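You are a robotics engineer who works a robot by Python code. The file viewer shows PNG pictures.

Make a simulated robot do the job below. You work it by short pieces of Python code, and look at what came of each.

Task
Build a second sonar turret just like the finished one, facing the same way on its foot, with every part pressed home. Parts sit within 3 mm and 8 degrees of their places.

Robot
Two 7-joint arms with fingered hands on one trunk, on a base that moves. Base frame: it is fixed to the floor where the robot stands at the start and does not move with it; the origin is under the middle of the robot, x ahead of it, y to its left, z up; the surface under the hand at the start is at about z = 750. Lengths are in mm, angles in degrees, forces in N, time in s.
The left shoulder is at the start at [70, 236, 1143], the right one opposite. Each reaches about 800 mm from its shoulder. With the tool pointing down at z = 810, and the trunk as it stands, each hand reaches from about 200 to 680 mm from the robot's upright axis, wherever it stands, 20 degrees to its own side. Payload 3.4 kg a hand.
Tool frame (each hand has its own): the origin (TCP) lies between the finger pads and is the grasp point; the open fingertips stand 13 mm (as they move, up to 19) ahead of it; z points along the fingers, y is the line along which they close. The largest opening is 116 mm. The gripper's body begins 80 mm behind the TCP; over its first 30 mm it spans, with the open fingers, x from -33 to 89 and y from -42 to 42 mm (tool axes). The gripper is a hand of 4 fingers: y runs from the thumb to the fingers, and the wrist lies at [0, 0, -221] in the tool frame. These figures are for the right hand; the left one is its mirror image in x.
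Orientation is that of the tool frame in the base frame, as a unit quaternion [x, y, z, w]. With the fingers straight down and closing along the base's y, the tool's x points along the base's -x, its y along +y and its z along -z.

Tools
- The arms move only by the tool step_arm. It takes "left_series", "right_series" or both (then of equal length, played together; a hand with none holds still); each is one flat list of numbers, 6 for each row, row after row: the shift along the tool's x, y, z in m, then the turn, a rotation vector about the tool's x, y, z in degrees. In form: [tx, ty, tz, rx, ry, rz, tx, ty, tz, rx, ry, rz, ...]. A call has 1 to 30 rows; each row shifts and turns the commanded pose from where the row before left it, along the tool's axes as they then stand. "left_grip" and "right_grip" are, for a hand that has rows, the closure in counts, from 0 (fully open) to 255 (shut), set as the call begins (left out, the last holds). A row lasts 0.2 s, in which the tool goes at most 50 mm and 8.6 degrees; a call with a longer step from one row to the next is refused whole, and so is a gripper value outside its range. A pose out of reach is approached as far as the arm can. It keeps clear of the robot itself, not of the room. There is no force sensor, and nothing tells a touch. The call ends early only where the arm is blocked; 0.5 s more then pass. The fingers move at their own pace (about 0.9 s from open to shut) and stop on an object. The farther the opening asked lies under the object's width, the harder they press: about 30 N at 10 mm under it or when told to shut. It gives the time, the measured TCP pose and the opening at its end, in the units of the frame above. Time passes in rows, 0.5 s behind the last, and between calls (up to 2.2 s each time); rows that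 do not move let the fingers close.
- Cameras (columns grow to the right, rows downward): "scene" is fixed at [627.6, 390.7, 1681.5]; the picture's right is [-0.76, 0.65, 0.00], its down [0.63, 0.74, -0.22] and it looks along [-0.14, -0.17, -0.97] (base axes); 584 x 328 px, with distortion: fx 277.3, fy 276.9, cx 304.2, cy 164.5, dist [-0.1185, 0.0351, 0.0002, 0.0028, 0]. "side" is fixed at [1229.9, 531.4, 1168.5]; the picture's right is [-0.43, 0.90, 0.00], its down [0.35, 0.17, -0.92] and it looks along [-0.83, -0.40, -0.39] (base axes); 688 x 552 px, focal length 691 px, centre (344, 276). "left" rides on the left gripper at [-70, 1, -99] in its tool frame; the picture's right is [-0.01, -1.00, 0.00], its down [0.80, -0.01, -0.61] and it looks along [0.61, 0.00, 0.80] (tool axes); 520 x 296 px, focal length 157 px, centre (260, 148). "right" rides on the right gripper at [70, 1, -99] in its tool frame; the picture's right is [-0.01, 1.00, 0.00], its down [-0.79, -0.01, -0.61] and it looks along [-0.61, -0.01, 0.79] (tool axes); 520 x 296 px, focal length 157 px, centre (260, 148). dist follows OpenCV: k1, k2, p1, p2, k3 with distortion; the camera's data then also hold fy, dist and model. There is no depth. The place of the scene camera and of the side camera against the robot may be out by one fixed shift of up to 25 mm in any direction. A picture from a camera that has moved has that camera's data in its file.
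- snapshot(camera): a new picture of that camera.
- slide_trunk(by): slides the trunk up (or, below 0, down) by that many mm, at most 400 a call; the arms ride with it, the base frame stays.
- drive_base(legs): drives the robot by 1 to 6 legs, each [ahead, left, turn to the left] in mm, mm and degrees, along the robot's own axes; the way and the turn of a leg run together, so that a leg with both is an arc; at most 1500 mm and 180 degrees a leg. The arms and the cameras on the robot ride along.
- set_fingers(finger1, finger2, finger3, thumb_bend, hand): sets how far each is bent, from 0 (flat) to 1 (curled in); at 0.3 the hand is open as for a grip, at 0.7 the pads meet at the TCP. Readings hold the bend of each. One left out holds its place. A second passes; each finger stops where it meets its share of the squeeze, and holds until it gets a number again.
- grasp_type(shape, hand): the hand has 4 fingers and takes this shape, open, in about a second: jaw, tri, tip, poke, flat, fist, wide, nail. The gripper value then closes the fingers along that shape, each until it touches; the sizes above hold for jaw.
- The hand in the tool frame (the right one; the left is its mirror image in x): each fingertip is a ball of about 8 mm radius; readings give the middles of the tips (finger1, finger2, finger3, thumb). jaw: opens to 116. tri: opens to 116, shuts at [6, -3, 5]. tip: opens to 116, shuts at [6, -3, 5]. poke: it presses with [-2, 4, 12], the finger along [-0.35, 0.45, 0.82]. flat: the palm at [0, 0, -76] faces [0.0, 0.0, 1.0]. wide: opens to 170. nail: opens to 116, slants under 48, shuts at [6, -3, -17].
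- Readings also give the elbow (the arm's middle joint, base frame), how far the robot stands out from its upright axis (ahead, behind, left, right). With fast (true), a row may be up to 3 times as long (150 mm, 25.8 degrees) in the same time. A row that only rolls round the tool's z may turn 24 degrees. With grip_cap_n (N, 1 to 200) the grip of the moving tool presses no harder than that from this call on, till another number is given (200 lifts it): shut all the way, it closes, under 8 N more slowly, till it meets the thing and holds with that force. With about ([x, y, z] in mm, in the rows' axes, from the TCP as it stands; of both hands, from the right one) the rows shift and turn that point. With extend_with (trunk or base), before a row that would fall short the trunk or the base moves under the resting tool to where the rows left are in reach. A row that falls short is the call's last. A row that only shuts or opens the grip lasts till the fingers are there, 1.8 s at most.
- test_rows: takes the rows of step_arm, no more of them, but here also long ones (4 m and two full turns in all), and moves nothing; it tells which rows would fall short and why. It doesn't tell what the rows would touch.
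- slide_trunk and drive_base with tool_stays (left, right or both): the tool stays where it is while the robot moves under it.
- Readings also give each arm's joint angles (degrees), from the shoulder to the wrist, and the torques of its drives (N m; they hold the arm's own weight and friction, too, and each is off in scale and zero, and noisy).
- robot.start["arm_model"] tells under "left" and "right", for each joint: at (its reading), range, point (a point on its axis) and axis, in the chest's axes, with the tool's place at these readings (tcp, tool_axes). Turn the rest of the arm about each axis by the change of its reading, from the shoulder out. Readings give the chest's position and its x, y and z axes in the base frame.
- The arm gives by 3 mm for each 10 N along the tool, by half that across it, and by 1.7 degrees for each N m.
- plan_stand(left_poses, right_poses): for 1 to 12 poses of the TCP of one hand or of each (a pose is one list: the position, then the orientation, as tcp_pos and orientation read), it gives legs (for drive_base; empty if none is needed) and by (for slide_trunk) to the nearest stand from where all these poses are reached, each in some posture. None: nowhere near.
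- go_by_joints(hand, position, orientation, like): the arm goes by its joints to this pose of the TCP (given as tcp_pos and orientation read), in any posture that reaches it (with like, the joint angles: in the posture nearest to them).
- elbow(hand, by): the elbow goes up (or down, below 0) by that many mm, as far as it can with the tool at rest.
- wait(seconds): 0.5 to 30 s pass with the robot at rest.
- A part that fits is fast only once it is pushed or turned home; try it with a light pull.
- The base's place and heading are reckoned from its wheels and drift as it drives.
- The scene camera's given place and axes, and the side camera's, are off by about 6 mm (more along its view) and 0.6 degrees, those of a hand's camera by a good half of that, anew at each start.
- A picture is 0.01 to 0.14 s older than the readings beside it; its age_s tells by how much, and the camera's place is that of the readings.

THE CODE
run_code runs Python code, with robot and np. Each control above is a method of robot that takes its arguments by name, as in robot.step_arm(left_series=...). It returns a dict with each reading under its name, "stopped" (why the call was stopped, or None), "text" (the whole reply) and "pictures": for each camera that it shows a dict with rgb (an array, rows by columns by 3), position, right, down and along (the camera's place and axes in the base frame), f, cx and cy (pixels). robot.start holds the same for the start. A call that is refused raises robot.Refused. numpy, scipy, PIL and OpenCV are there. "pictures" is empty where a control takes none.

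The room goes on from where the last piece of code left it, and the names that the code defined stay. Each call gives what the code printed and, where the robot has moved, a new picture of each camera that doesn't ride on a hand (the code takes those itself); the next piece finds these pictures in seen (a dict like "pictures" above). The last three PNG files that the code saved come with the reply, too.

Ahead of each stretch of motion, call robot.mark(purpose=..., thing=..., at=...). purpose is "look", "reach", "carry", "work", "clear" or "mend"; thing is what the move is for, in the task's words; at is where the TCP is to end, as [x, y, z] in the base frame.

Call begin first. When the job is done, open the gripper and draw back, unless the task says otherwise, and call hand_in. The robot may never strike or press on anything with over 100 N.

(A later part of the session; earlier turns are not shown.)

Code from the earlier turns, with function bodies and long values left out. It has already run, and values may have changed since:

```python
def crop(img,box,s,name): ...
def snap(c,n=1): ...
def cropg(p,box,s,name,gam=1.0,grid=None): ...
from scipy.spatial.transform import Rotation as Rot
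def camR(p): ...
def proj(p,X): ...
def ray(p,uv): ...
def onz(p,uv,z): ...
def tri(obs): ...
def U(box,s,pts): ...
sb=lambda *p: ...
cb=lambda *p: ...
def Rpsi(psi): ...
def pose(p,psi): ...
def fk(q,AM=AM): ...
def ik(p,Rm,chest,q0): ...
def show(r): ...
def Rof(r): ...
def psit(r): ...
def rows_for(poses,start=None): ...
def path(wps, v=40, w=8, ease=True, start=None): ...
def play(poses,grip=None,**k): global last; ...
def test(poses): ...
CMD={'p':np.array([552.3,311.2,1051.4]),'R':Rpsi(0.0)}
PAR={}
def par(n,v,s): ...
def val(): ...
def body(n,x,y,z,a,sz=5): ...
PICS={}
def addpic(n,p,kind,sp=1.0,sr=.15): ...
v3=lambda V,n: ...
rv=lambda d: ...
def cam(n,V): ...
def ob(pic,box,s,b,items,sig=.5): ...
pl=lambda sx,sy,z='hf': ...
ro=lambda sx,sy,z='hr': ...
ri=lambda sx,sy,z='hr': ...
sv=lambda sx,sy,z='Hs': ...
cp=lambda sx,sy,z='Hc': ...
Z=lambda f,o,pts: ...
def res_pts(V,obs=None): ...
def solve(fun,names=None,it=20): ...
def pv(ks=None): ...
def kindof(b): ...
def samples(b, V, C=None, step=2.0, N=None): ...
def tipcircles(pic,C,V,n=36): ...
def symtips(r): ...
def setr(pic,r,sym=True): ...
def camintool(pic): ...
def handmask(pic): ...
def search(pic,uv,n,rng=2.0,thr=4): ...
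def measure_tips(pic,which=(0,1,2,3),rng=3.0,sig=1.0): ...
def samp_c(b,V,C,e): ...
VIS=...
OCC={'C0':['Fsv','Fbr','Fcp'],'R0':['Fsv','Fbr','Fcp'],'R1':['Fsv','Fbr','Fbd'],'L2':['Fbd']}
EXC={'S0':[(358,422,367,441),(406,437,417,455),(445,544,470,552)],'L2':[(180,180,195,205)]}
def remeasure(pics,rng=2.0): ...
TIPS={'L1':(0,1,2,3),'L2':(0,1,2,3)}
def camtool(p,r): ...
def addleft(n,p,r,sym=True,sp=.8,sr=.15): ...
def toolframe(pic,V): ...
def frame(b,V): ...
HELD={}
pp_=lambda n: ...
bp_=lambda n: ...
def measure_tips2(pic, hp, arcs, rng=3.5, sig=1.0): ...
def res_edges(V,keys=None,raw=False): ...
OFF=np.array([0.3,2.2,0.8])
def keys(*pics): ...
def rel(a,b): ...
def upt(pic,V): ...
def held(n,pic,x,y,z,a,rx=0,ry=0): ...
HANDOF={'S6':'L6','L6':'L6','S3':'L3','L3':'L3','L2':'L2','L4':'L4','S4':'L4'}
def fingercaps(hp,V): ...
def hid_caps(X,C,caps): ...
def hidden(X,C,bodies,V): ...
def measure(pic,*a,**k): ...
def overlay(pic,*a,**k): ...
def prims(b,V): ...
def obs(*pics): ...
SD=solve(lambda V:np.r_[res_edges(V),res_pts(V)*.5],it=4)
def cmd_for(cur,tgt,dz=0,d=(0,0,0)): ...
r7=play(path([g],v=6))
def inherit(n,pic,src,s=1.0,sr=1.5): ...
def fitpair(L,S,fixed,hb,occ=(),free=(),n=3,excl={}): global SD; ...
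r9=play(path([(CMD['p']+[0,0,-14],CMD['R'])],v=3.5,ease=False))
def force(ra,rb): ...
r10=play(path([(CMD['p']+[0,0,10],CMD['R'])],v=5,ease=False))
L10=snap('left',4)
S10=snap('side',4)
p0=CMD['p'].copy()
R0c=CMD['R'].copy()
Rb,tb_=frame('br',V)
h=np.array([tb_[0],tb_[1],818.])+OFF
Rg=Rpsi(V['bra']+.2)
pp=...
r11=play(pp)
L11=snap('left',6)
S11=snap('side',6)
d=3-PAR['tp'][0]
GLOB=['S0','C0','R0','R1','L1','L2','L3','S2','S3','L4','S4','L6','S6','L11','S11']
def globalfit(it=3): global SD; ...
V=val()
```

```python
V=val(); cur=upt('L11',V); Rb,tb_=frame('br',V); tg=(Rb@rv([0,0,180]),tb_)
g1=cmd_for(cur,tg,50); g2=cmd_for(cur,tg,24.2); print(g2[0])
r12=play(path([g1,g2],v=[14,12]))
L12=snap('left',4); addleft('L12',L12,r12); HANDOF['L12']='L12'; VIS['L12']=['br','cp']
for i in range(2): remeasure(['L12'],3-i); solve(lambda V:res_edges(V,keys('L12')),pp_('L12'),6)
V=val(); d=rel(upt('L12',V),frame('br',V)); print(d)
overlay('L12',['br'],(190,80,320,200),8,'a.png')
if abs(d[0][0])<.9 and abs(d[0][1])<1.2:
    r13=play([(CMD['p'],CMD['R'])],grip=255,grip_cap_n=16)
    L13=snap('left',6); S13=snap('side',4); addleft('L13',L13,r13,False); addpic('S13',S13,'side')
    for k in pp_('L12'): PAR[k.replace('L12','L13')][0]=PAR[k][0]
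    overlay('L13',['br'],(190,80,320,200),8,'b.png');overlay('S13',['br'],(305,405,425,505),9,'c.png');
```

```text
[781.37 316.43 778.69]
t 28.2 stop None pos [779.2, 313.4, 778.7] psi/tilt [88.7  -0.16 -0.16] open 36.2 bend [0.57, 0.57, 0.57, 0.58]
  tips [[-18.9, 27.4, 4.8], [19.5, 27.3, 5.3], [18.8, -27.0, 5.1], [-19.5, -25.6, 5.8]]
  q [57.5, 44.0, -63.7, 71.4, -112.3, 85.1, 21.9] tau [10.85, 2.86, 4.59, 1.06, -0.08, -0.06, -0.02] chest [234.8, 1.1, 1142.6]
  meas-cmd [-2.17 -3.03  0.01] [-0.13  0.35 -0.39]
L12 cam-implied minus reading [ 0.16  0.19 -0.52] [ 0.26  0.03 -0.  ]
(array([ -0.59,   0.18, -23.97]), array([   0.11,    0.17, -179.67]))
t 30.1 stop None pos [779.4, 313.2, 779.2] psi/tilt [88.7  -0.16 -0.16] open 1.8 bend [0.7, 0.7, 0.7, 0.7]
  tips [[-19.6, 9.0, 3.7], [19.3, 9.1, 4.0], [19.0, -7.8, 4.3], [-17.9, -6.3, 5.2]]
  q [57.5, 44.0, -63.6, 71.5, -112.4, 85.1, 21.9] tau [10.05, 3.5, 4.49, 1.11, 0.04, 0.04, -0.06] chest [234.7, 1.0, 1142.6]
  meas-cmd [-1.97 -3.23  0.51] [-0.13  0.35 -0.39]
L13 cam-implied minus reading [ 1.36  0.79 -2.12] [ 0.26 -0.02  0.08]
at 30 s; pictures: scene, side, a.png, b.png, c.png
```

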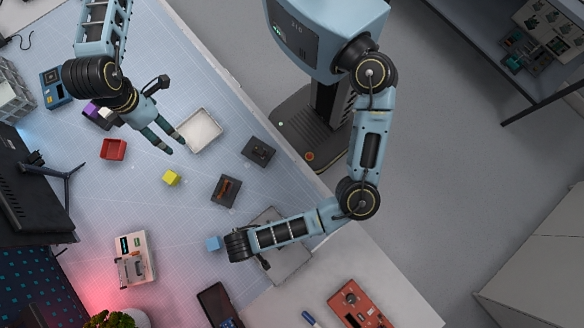

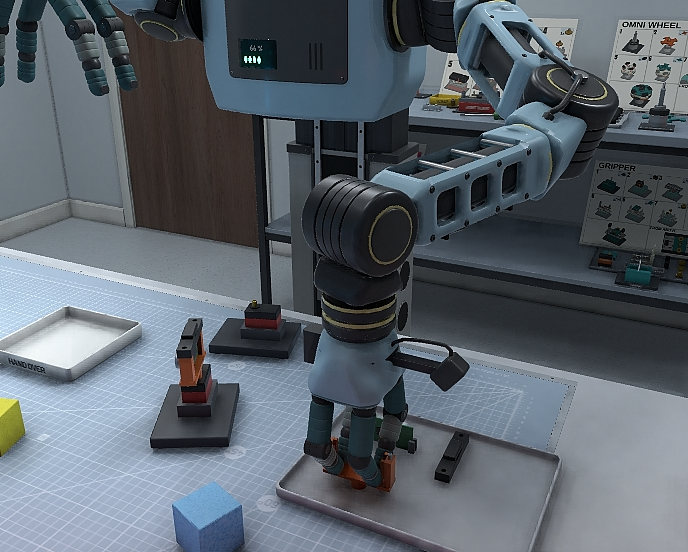

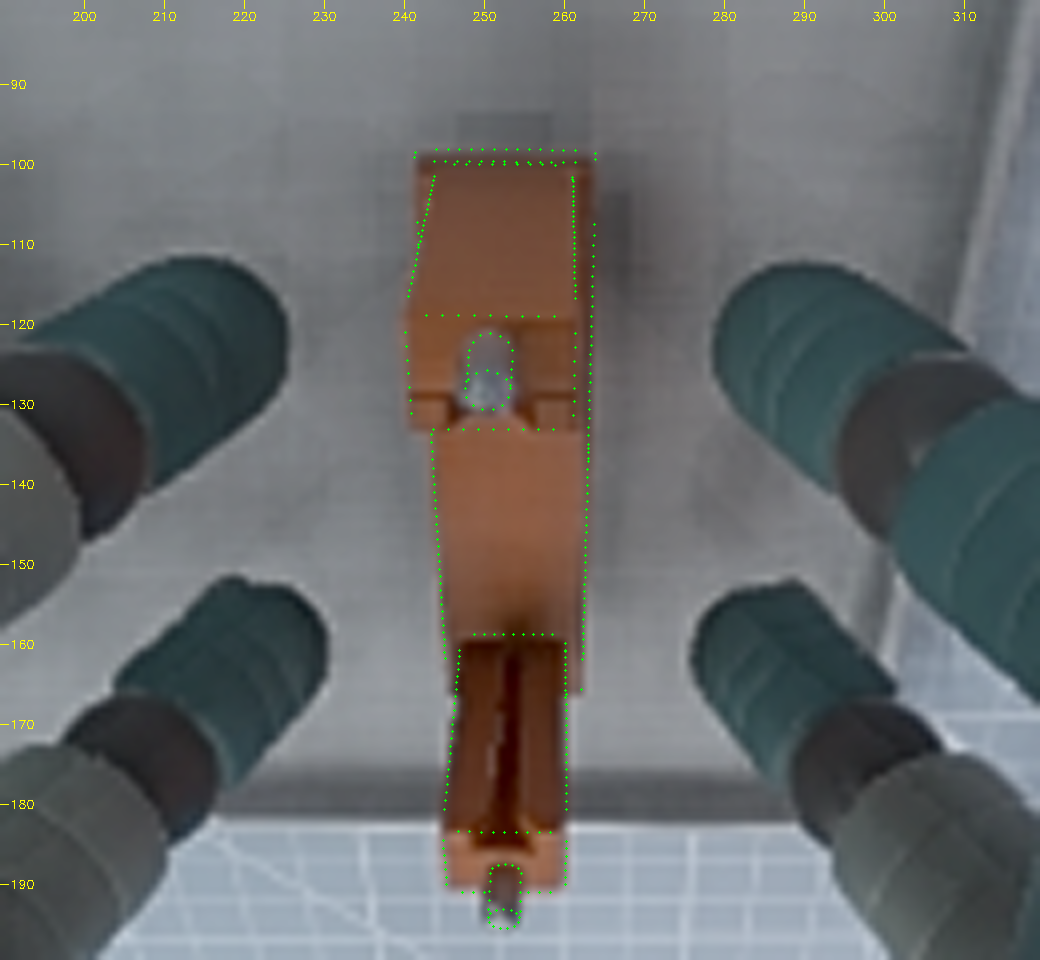

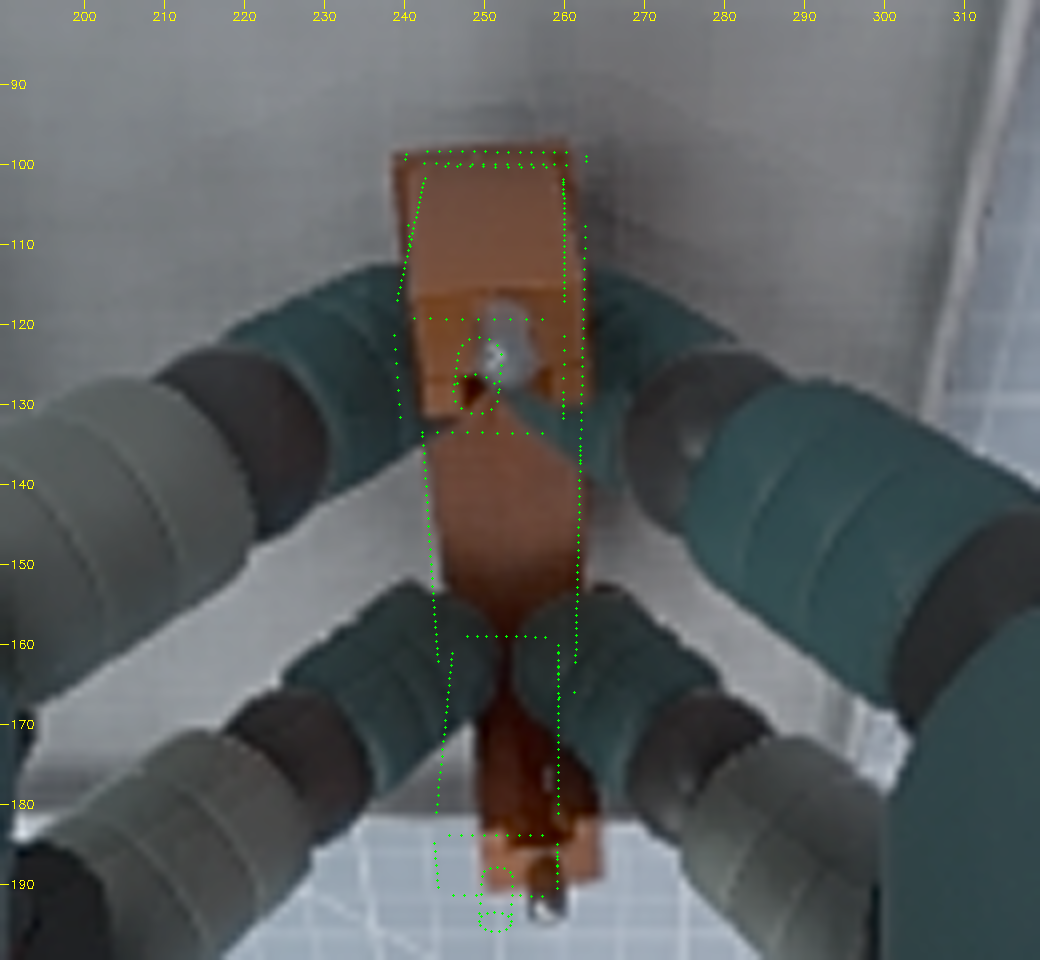

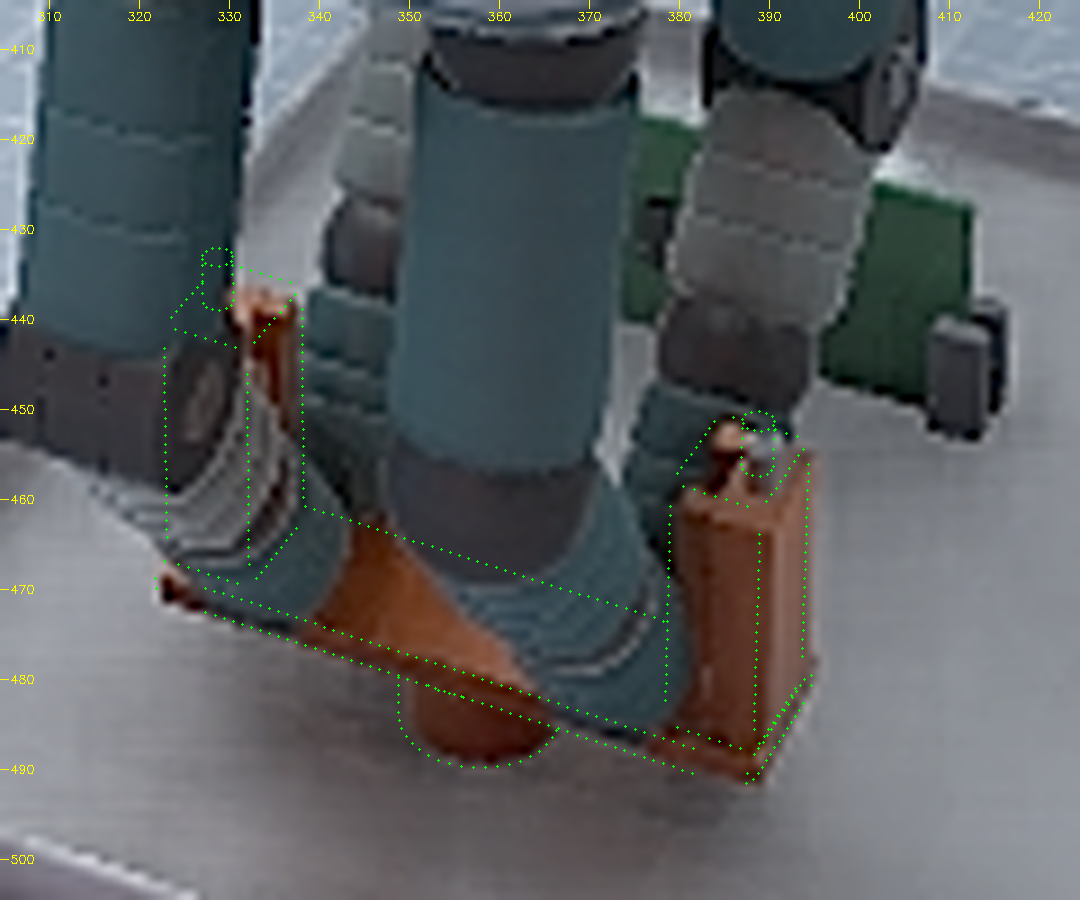

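```python
V=val(); Rs,ts=frame('Nbr',V); print(ts,V['Nba'])
PAR['Nba'][:]=[0.2,0.2,1e-4]
robot.mark(purpose="carry",thing="bracket onto the servo's shaft",at=[float(ts[0]),float(ts[1]),float(ts[2]+24)])
r14=play(path([(CMD['p']+[0,0,36],CMD['R'])],v=12))
L14=snap('left',6); S14=snap('side',6); addleft('L14',L14,r14,False); addpic('S14',S14,'side')
held('h14br','L14',-.5,-1,-24,2,-5,-2)
overlay('L14',['h14br'],(190,80,320,200),8,'b.png');overlay('S14',['h14br'],(305,370,425,470),9,'c.png');
print(np.abs(L14['rgb'][100:200,235:270].astype(int)-L13['rgb'][100:200,235:270]).mean())
```

```text
[586.62  85.31 803.13] 9.001865003636262e-16
t 31.4 stop None pos [779.8, 313.8, 813.3] psi/tilt [88.7  -0.16 -0.16] open 1.7 bend [0.7, 0.7, 0.7, 0.7]
  tips [[-19.6, 9.0, 3.7], [19.4, 8.8, 3.6], [19.0, -7.8, 4.3], [-17.9, -6.3, 5.2]]
  q [60.0, 45.9, -62.5, 75.2, -110.9, 89.4, 23.3] tau [10.98, 2.62, 4.95, 1.11, 0.03, 0.09, -0.11] chest [234.8, 1.1, 1142.6]
  meas-cmd [-1.57 -2.63 -1.39] [-0.13  0.35 -0.39]
L14 cam-implied minus reading [0.26 0.11 1.08] [ 0.1  -0.1  -0.03]
19.25695238095238
at 31 s; pictures: scene, side, b.png, c.png
```

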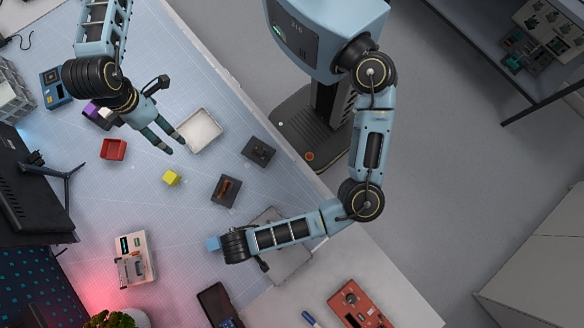

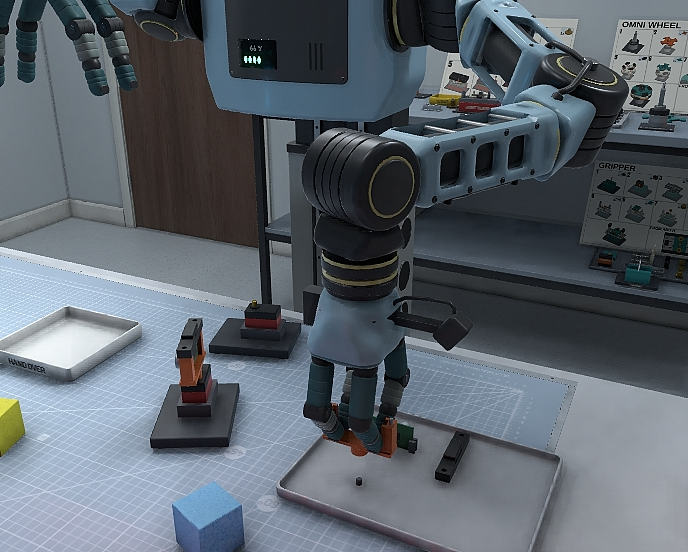

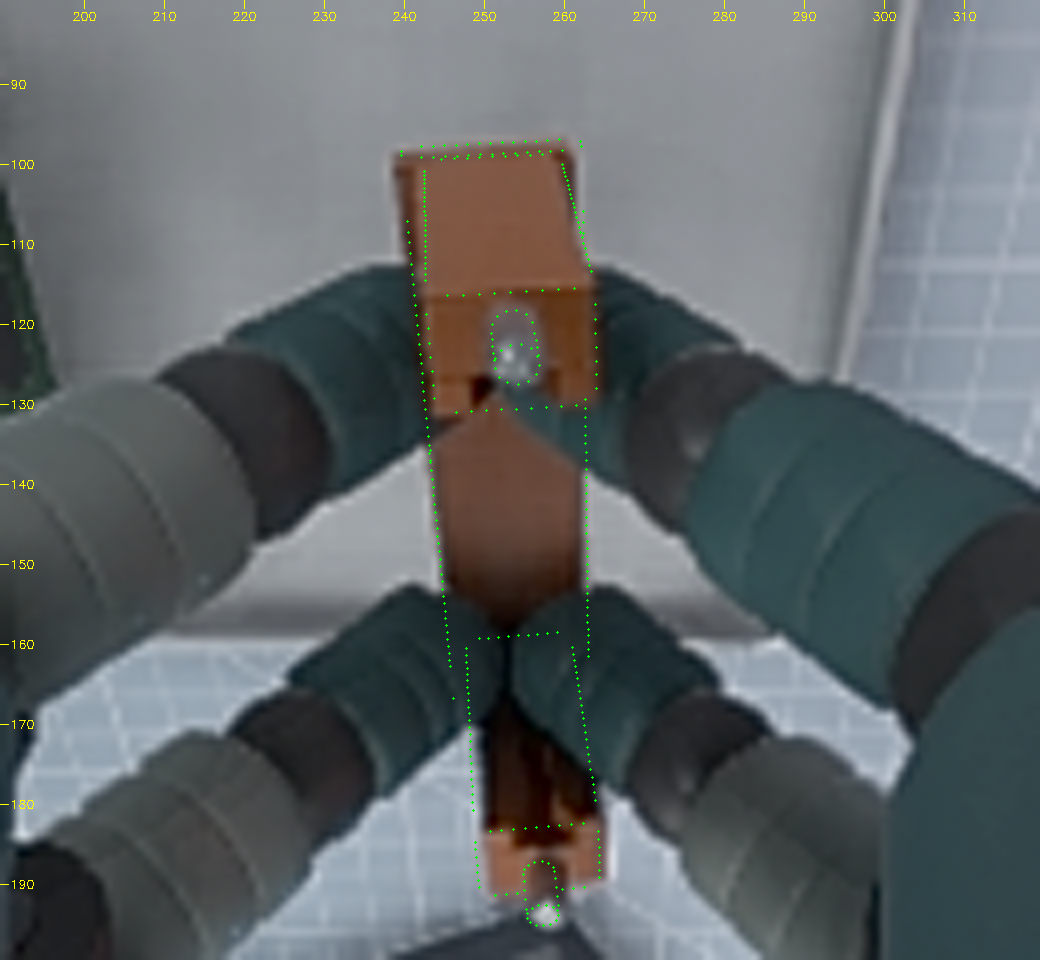

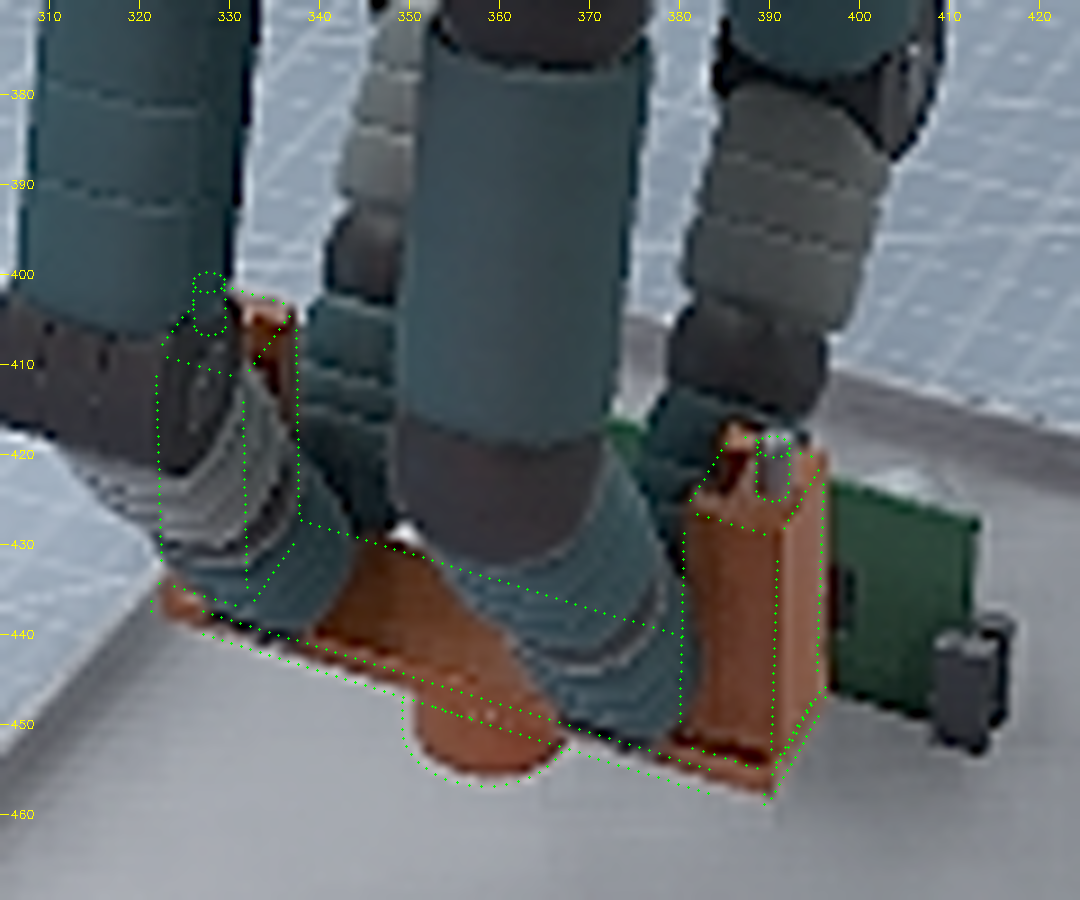

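```python
fitpair('L14','S14',['cp'],['h14br']); V=val()
overlay('L14',['h14br'],(210,85,300,200),8,'b.png');overlay('S14',['h14br'],(305,370,425,470),9,'c.png');
cur=frame('h14br',V); tg=frame('Nbr',V); print(rel(upt('L14',V),cur))
h=cmd_for(cur,tg,17); print(h[0],np.degrees(Rot.from_matrix(h[1]@Rpsi(107).T).as_rotvec()))
def slerp(Ra,Rb,s): return Ra@Rot.from_rotvec(s*Rot.from_matrix(Ra.T@Rb).as_rotvec()).as_matrix()
p0,Ra=CMD['p'],CMD['R']
pp=path([(p0+[-12,-10,28],slerp(Ra,h[1],.05)),(p0+[-60,-50,55],slerp(Ra,h[1],.25)),(h[0]+[18,24,26],slerp(Ra,h[1],.92)),(h[0]+[2,3,12],h[1]),h],v=[22,36,40,26,12]); test(pp)
```

```text
L14tx 0.6±0.3; L14ty 0.3±0.3; L14tz 0.8±0.2; L14rx -0.1±0.1; L14ry -0.0±0.1; L14rz 0.1±0.1; h14brx -1.3±0.2; h14bry -1.6±0.1; h14brz -23.4±0.2; h14bra 2.7±0.1; h14brrx -6.4±0.2; h14brry -1.9±0.2
tool [780.73 313.96 814.78] cmd [781.37 316.43 814.69] rms {('L14', 'cp'): 0.54, ('L14', 'h14br'): 0.59, ('S14', 'h14br'): 0.59}
(array([ -1.29,  -1.61, -23.43]), array([-6.46, -1.72,  2.72]))
[586.1   85.62 843.61] [ 3.81 -5.88 -2.31]
12 every row is in reach
left fingertips at the last pose, as now bent (base frame): [[571.0, 100.0, 841.0], [581.0, 64.0, 839.0], [597.0, 68.0, 840.0], [586.0, 103.0, 840.0]]
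at 31 s; pictures: scene, side, b.png, c.png
```

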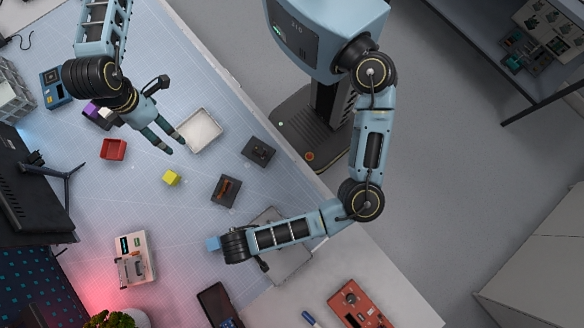

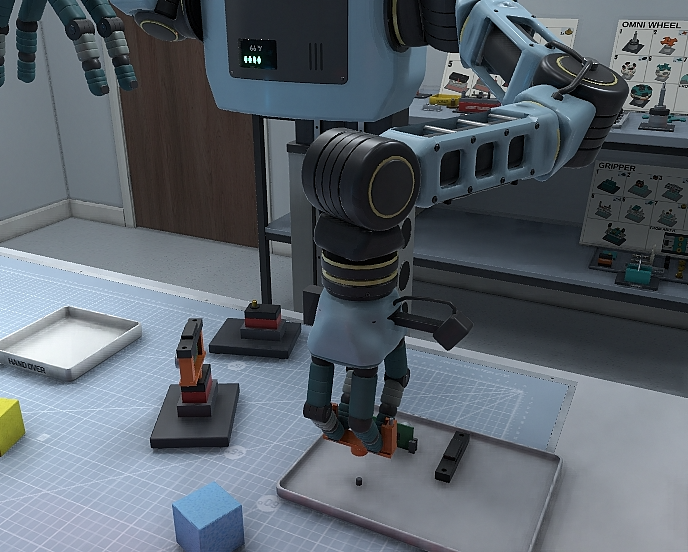

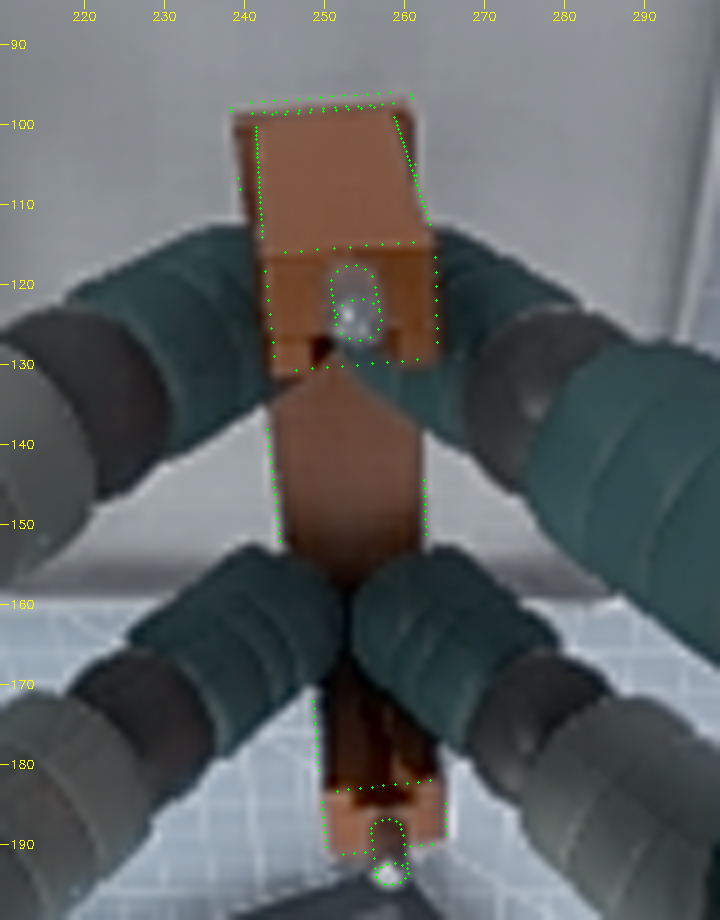

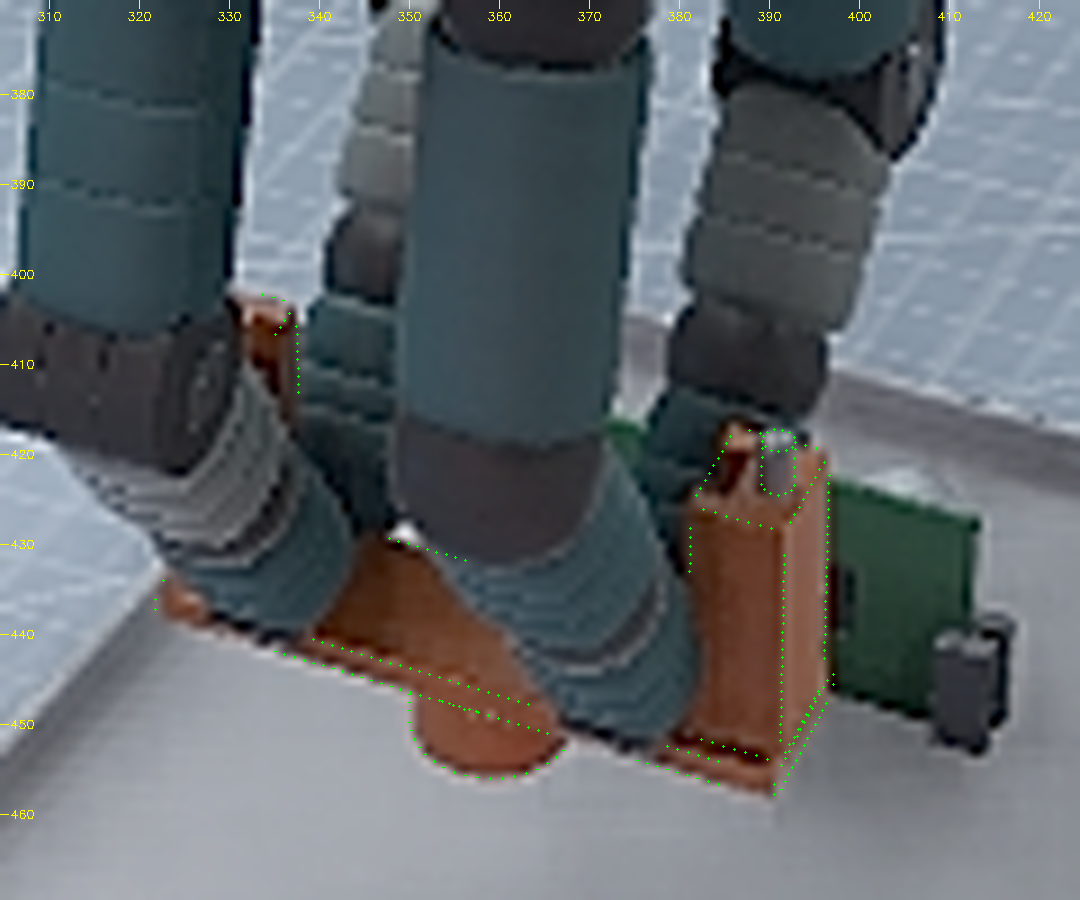

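```python
h=cmd_for(cur,tg,11); h=(h[0]+[0,-.5,-.7],h[1])
pp=path([(p0+[-12,-10,28],slerp(Ra,h[1],.05)),(p0+[-60,-50,55],slerp(Ra,h[1],.25)),(h[0]+[18,24,30],slerp(Ra,h[1],.92)),(h[0]+[2,3,16],h[1]),h],v=[20,32,36,24,10])
r15=play(pp)
L15=snap('left',6); S15=snap('side',6); addleft('L15',L15,r15,False); addpic('S15',S15,'side')
inherit('h15br','L15','h14br'); fitpair('L15','S15',['N','Nsv'],['h15br']); V=val()
print('bracket rel. seat',rel(frame('Nbr',V),frame('h15br',V)))
overlay('L15',['N','Nsv','h15br'],(195,50,315,205),7,'a.png');overlay('S15',['N','Nsv','h15br'],(215,250,300,335),12,'b.png');
```

```text
t 34.7 stop None pos [584.3, 82.3, 837.6] psi/tilt [104.51   5.75   3.5 ] open 1.6 bend [0.7, 0.7, 0.71, 0.7]
  tips [[-19.6, 9.0, 3.7], [19.4, 8.8, 3.6], [19.0, -7.3, 3.0], [-17.9, -6.3, 5.2]]
  q [60.1, 34.7, -78.9, 125.1, -120.1, 101.3, 99.7] tau [7.76, -0.15, 4.55, 1.21, -0.19, -0.01, -0.09] chest [234.9, 0.2, 1140.7]
  meas-cmd [-1.8  -2.82  0.69] [-0.15  0.2  -0.29]
L15 cam-implied minus reading [ 0.78 -0.57 -0.31] [ 0.04 -0.03 -0.04]
L15tx 0.6±0.3; L15ty 0.7±0.3; L15tz 0.5±0.2; L15rx 0.0±0.1; L15ry 0.1±0.1; L15rz 0.0±0.1; h15brx -1.4±0.2; h15bry -1.7±0.2; h15brz -23.4±0.2; h15bra 0.9±0.1; h15brrx -5.5±0.2; h15brry -1.1±0.2
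tool [585.2   82.73 837.94] cmd [586.1   85.12 836.91] rms {('L15', 'N'): 0.71, ('L15', 'Nsv'): 0.6, ('L15', 'h15br'): 0.61, ('S15', 'h15br'): 0.68}
bracket rel. seat (array([-0.16, -1.09, 11.43]), array([ 0.89,  0.88, -1.78]))
at 35 s; pictures: scene, side, a.png, b.png
```

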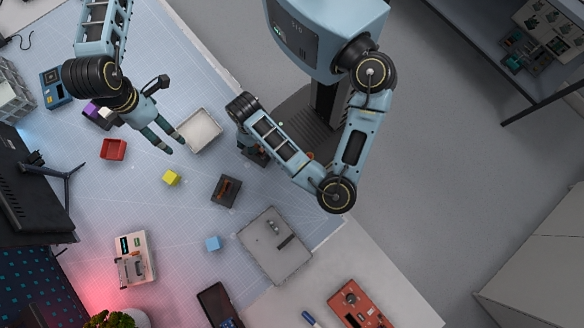

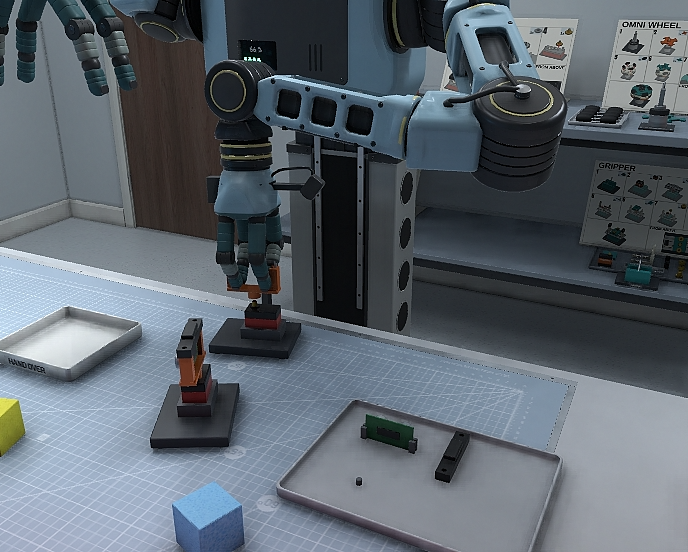

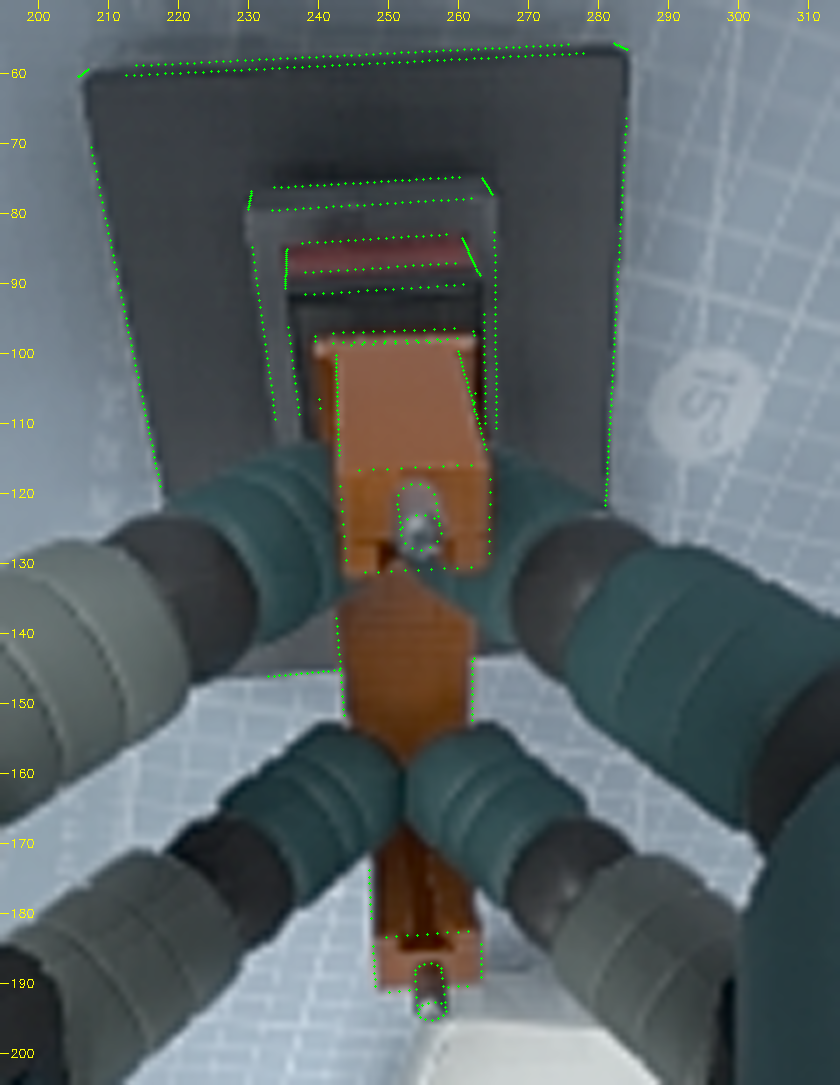

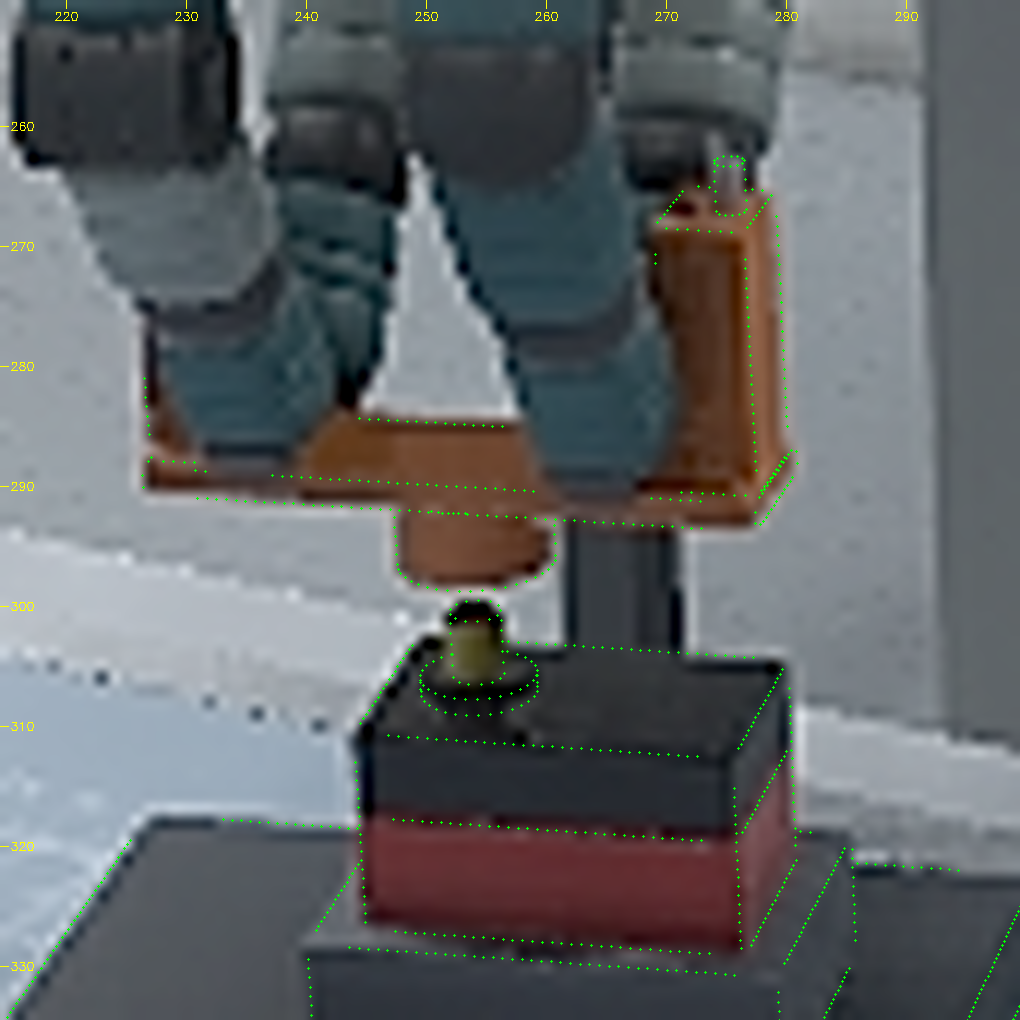

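```python
V=val(); cur=frame('h15br',V); tg=frame('Nbr',V)
g1=cmd_for(cur,tg,9); g2=cmd_for(cur,tg,7.5); g3=cmd_for(cur,tg,5); g4=cmd_for(cur,tg,2.5)
r16=play([g1,g2,g3,g4]); print(force(r15,r16))
L16=snap('left',6); S16=snap('side',6); addleft('L16',L16,r16,False); addpic('S16',S16,'side')
inherit('h16br','L16','h15br',1.5,2); fitpair('L16','S16',['N','Nsv'],['h16br']); V=val()
print('bracket rel. seat',rel(frame('Nbr',V),frame('h16br',V)))
overlay('L16',['N','Nsv','h16br'],(195,50,315,205),7,'a.png');overlay('S16',['N','Nsv','h16br'],(215,250,300,335),12,'b.png');
```

```text
t 36.0 stop None pos [586.4, 83.1, 829.4] psi/tilt [106.18   5.02   2.67] open 2.1 bend [0.7, 0.7, 0.71, 0.7]
  tips [[-19.6, 9.0, 3.7], [19.4, 8.8, 3.6], [19.0, -7.3, 3.0], [-18.5, -7.2, 3.7]]
  q [58.9, 35.5, -78.9, 124.3, -120.6, 99.7, 100.1] tau [7.22, 0.96, 3.73, 1.67, 0.53, 0.31, -0.07] chest [235.2, -0.0, 1140.7]
  meas-cmd [-1.02 -2.65  1.43] [-0.05  0.25 -0.38]
[ 3.09 -5.01 -0.71  0.87 -0.09  0.06]
L16 cam-implied minus reading [-0.74  1.31  0.07] [0.25 0.07 0.01]
L16tx 0.5±0.3; L16ty -0.0±0.3; L16tz -0.6±0.2; L16rx -0.1±0.1; L16ry 0.1±0.1; L16rz -0.0±0.1; h16brx -1.5±0.2; h16bry -1.9±0.1; h16brz -23.5±0.2; h16bra 0.9±0.1; h16brrx -5.8±0.2; h16brry -0.9±0.2
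tool [586.28  83.59 828.8 ] cmd [587.42  85.75 827.97] rms {('L16', 'N'): 0.7, ('L16', 'Nsv'): 0.6, ('L16', 'h16br'): 0.57, ('S16', 'h16br'): 0.66}
bracket rel. seat (array([-0.45, -0.5 ,  2.14]), array([-0.37,  0.34, -0.05]))
at 36 s; pictures: scene, side, a.png, b.png
```

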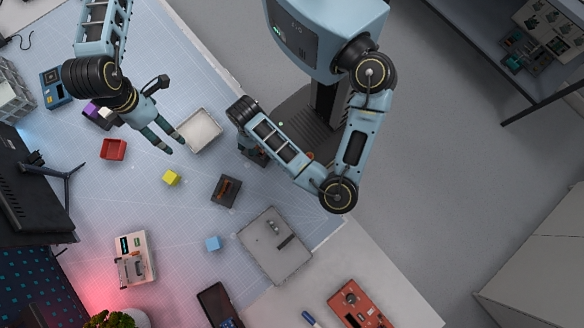

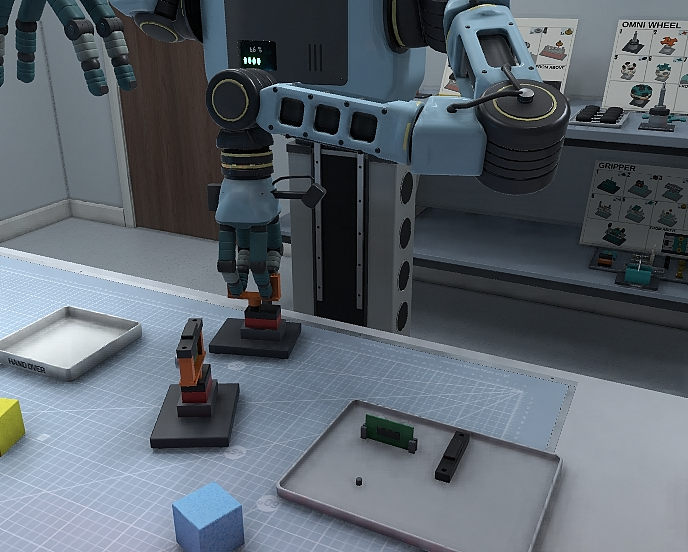

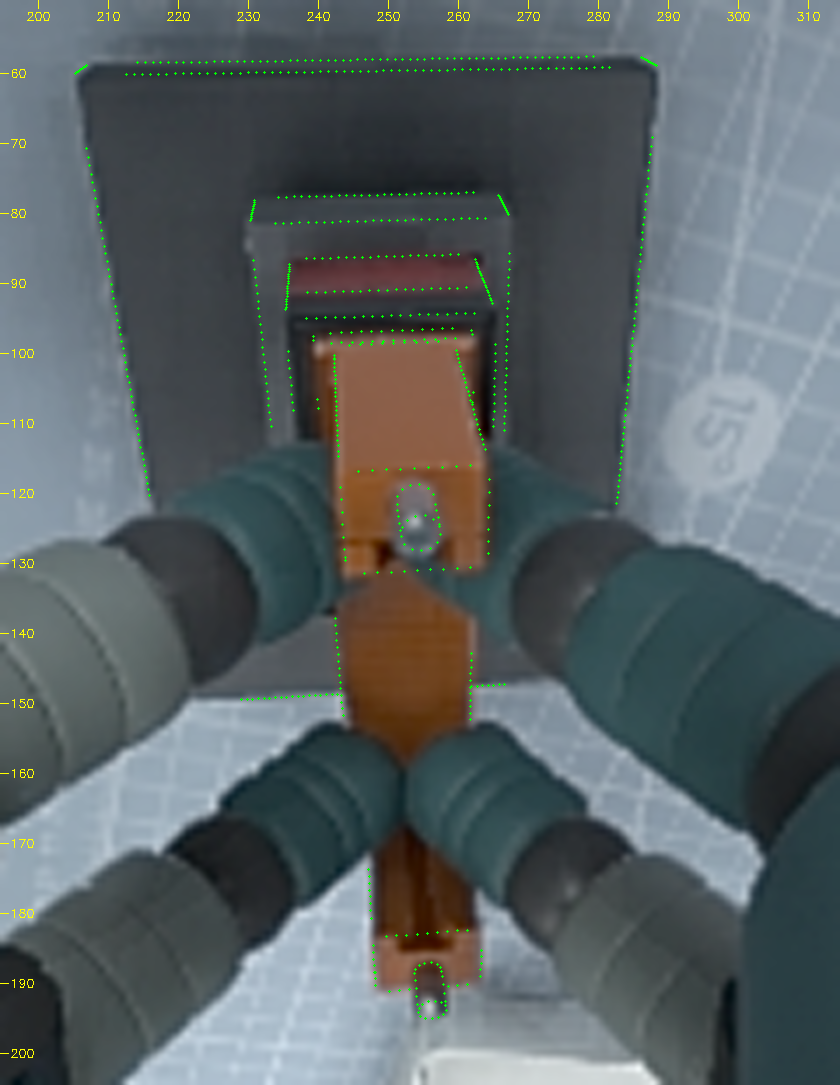

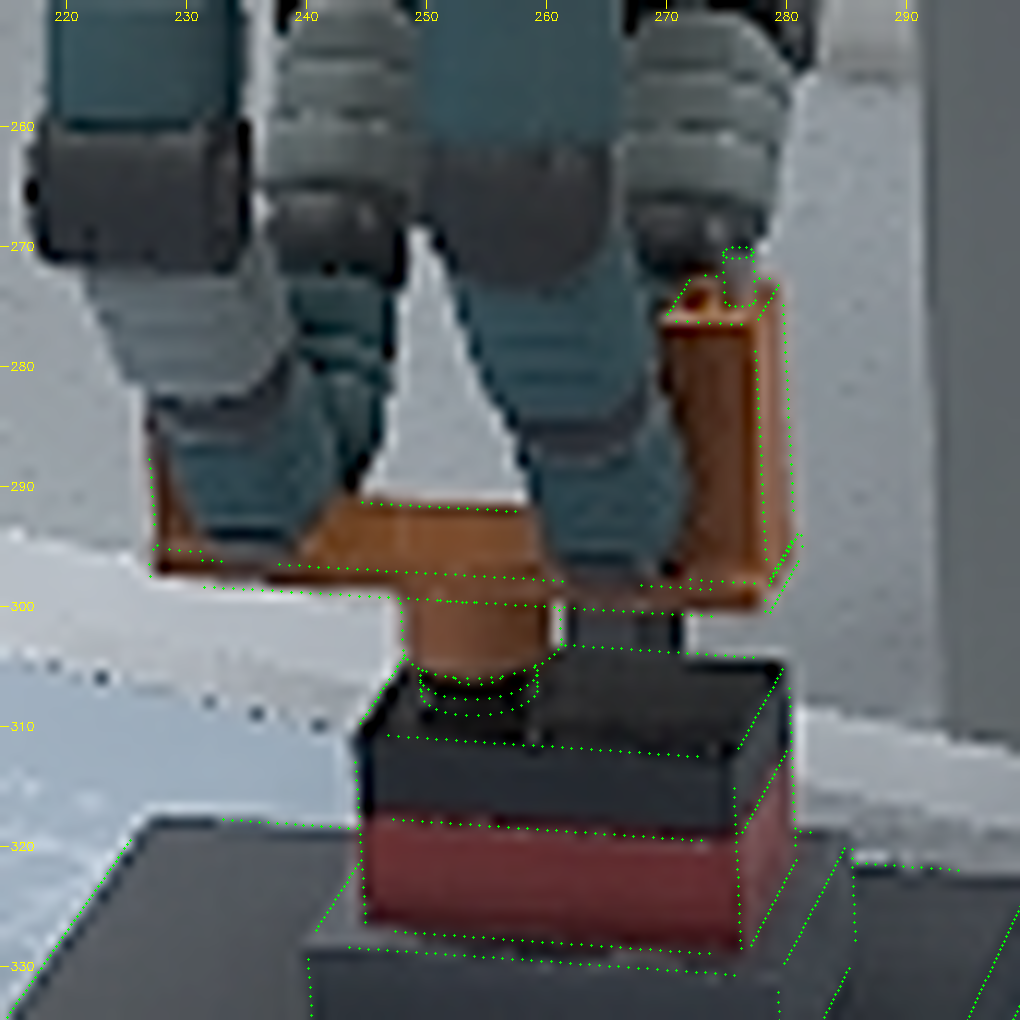

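```python
robot.mark(purpose="work",thing="press the bracket home",at=[586.3,83.6,826.5])
V=val(); dxy=frame('Nbr',V)[0]@[.3,.3,0]
r17=play(path([(CMD['p']+dxy+[0,0,-10],CMD['R'])],v=3.4,ease=False)); print(force(r15,r17))
L17=snap('left',6); S17=snap('side',6); addleft('L17',L17,r17,False); addpic('S17',S17,'side')
inherit('h17br','L17','h16br',2,2.5); fitpair('L17','S17',['N','Nsv'],['h17br']); V=val()
print('bracket rel. seat',rel(frame('Nbr',V),frame('h17br',V)))
overlay('L17',['N','Nsv','h17br'],(195,50,315,205),7,'a.png');overlay('S17',['N','Nsv','Nbr'],(215,250,300,335),12,'b.png');
```

```text
t 37.0 stop None pos [584.2, 81.5, 825.1] psi/tilt [106.18   5.25   2.79] open 2.1 bend [0.7, 0.7, 0.71, 0.7]
  tips [[-18.8, 7.9, 3.0], [19.4, 8.8, 3.6], [19.0, -7.3, 3.0], [-18.5, -7.2, 4.6]]
  q [58.6, 35.4, -79.3, 123.9, -121.3, 99.2, 100.0] tau [2.91, 0.72, -0.35, 0.07, 0.93, -0.49, -0.08] chest [233.3, 0.1, 1141.5]
  meas-cmd [-3.6  -4.05  7.13] [ 0.07  0.02 -0.38]
[ 2.97 -0.96 14.96  0.64 -0.1   0.05]
L17 cam-implied minus reading [1.32 2.61 0.26] [ 0.12 -0.04  0.07]
L17tx 1.5±0.3; L17ty 0.5±0.3; L17tz 0.2±0.2; L17rx -0.1±0.1; L17ry 0.1±0.1; L17rz -0.0±0.1; h17brx -1.5±0.2; h17bry -1.7±0.1; h17brz -23.6±0.2; h17bra 1.0±0.1; h17brrx -5.8±0.2; h17brry -0.7±0.2
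tool [586.13  83.16 825.52] cmd [587.8   85.55 817.97] rms {('L17', 'N'): 0.69, ('L17', 'Nsv'): 0.52, ('L17', 'h17br'): 0.59, ('S17', 'h17br'): 0.81}
bracket rel. seat (array([-0.12, -0.38, -1.2 ]), array([-0.02,  0.54,  0.03]))
at 37 s; pictures: scene, side, a.png, b.png
```

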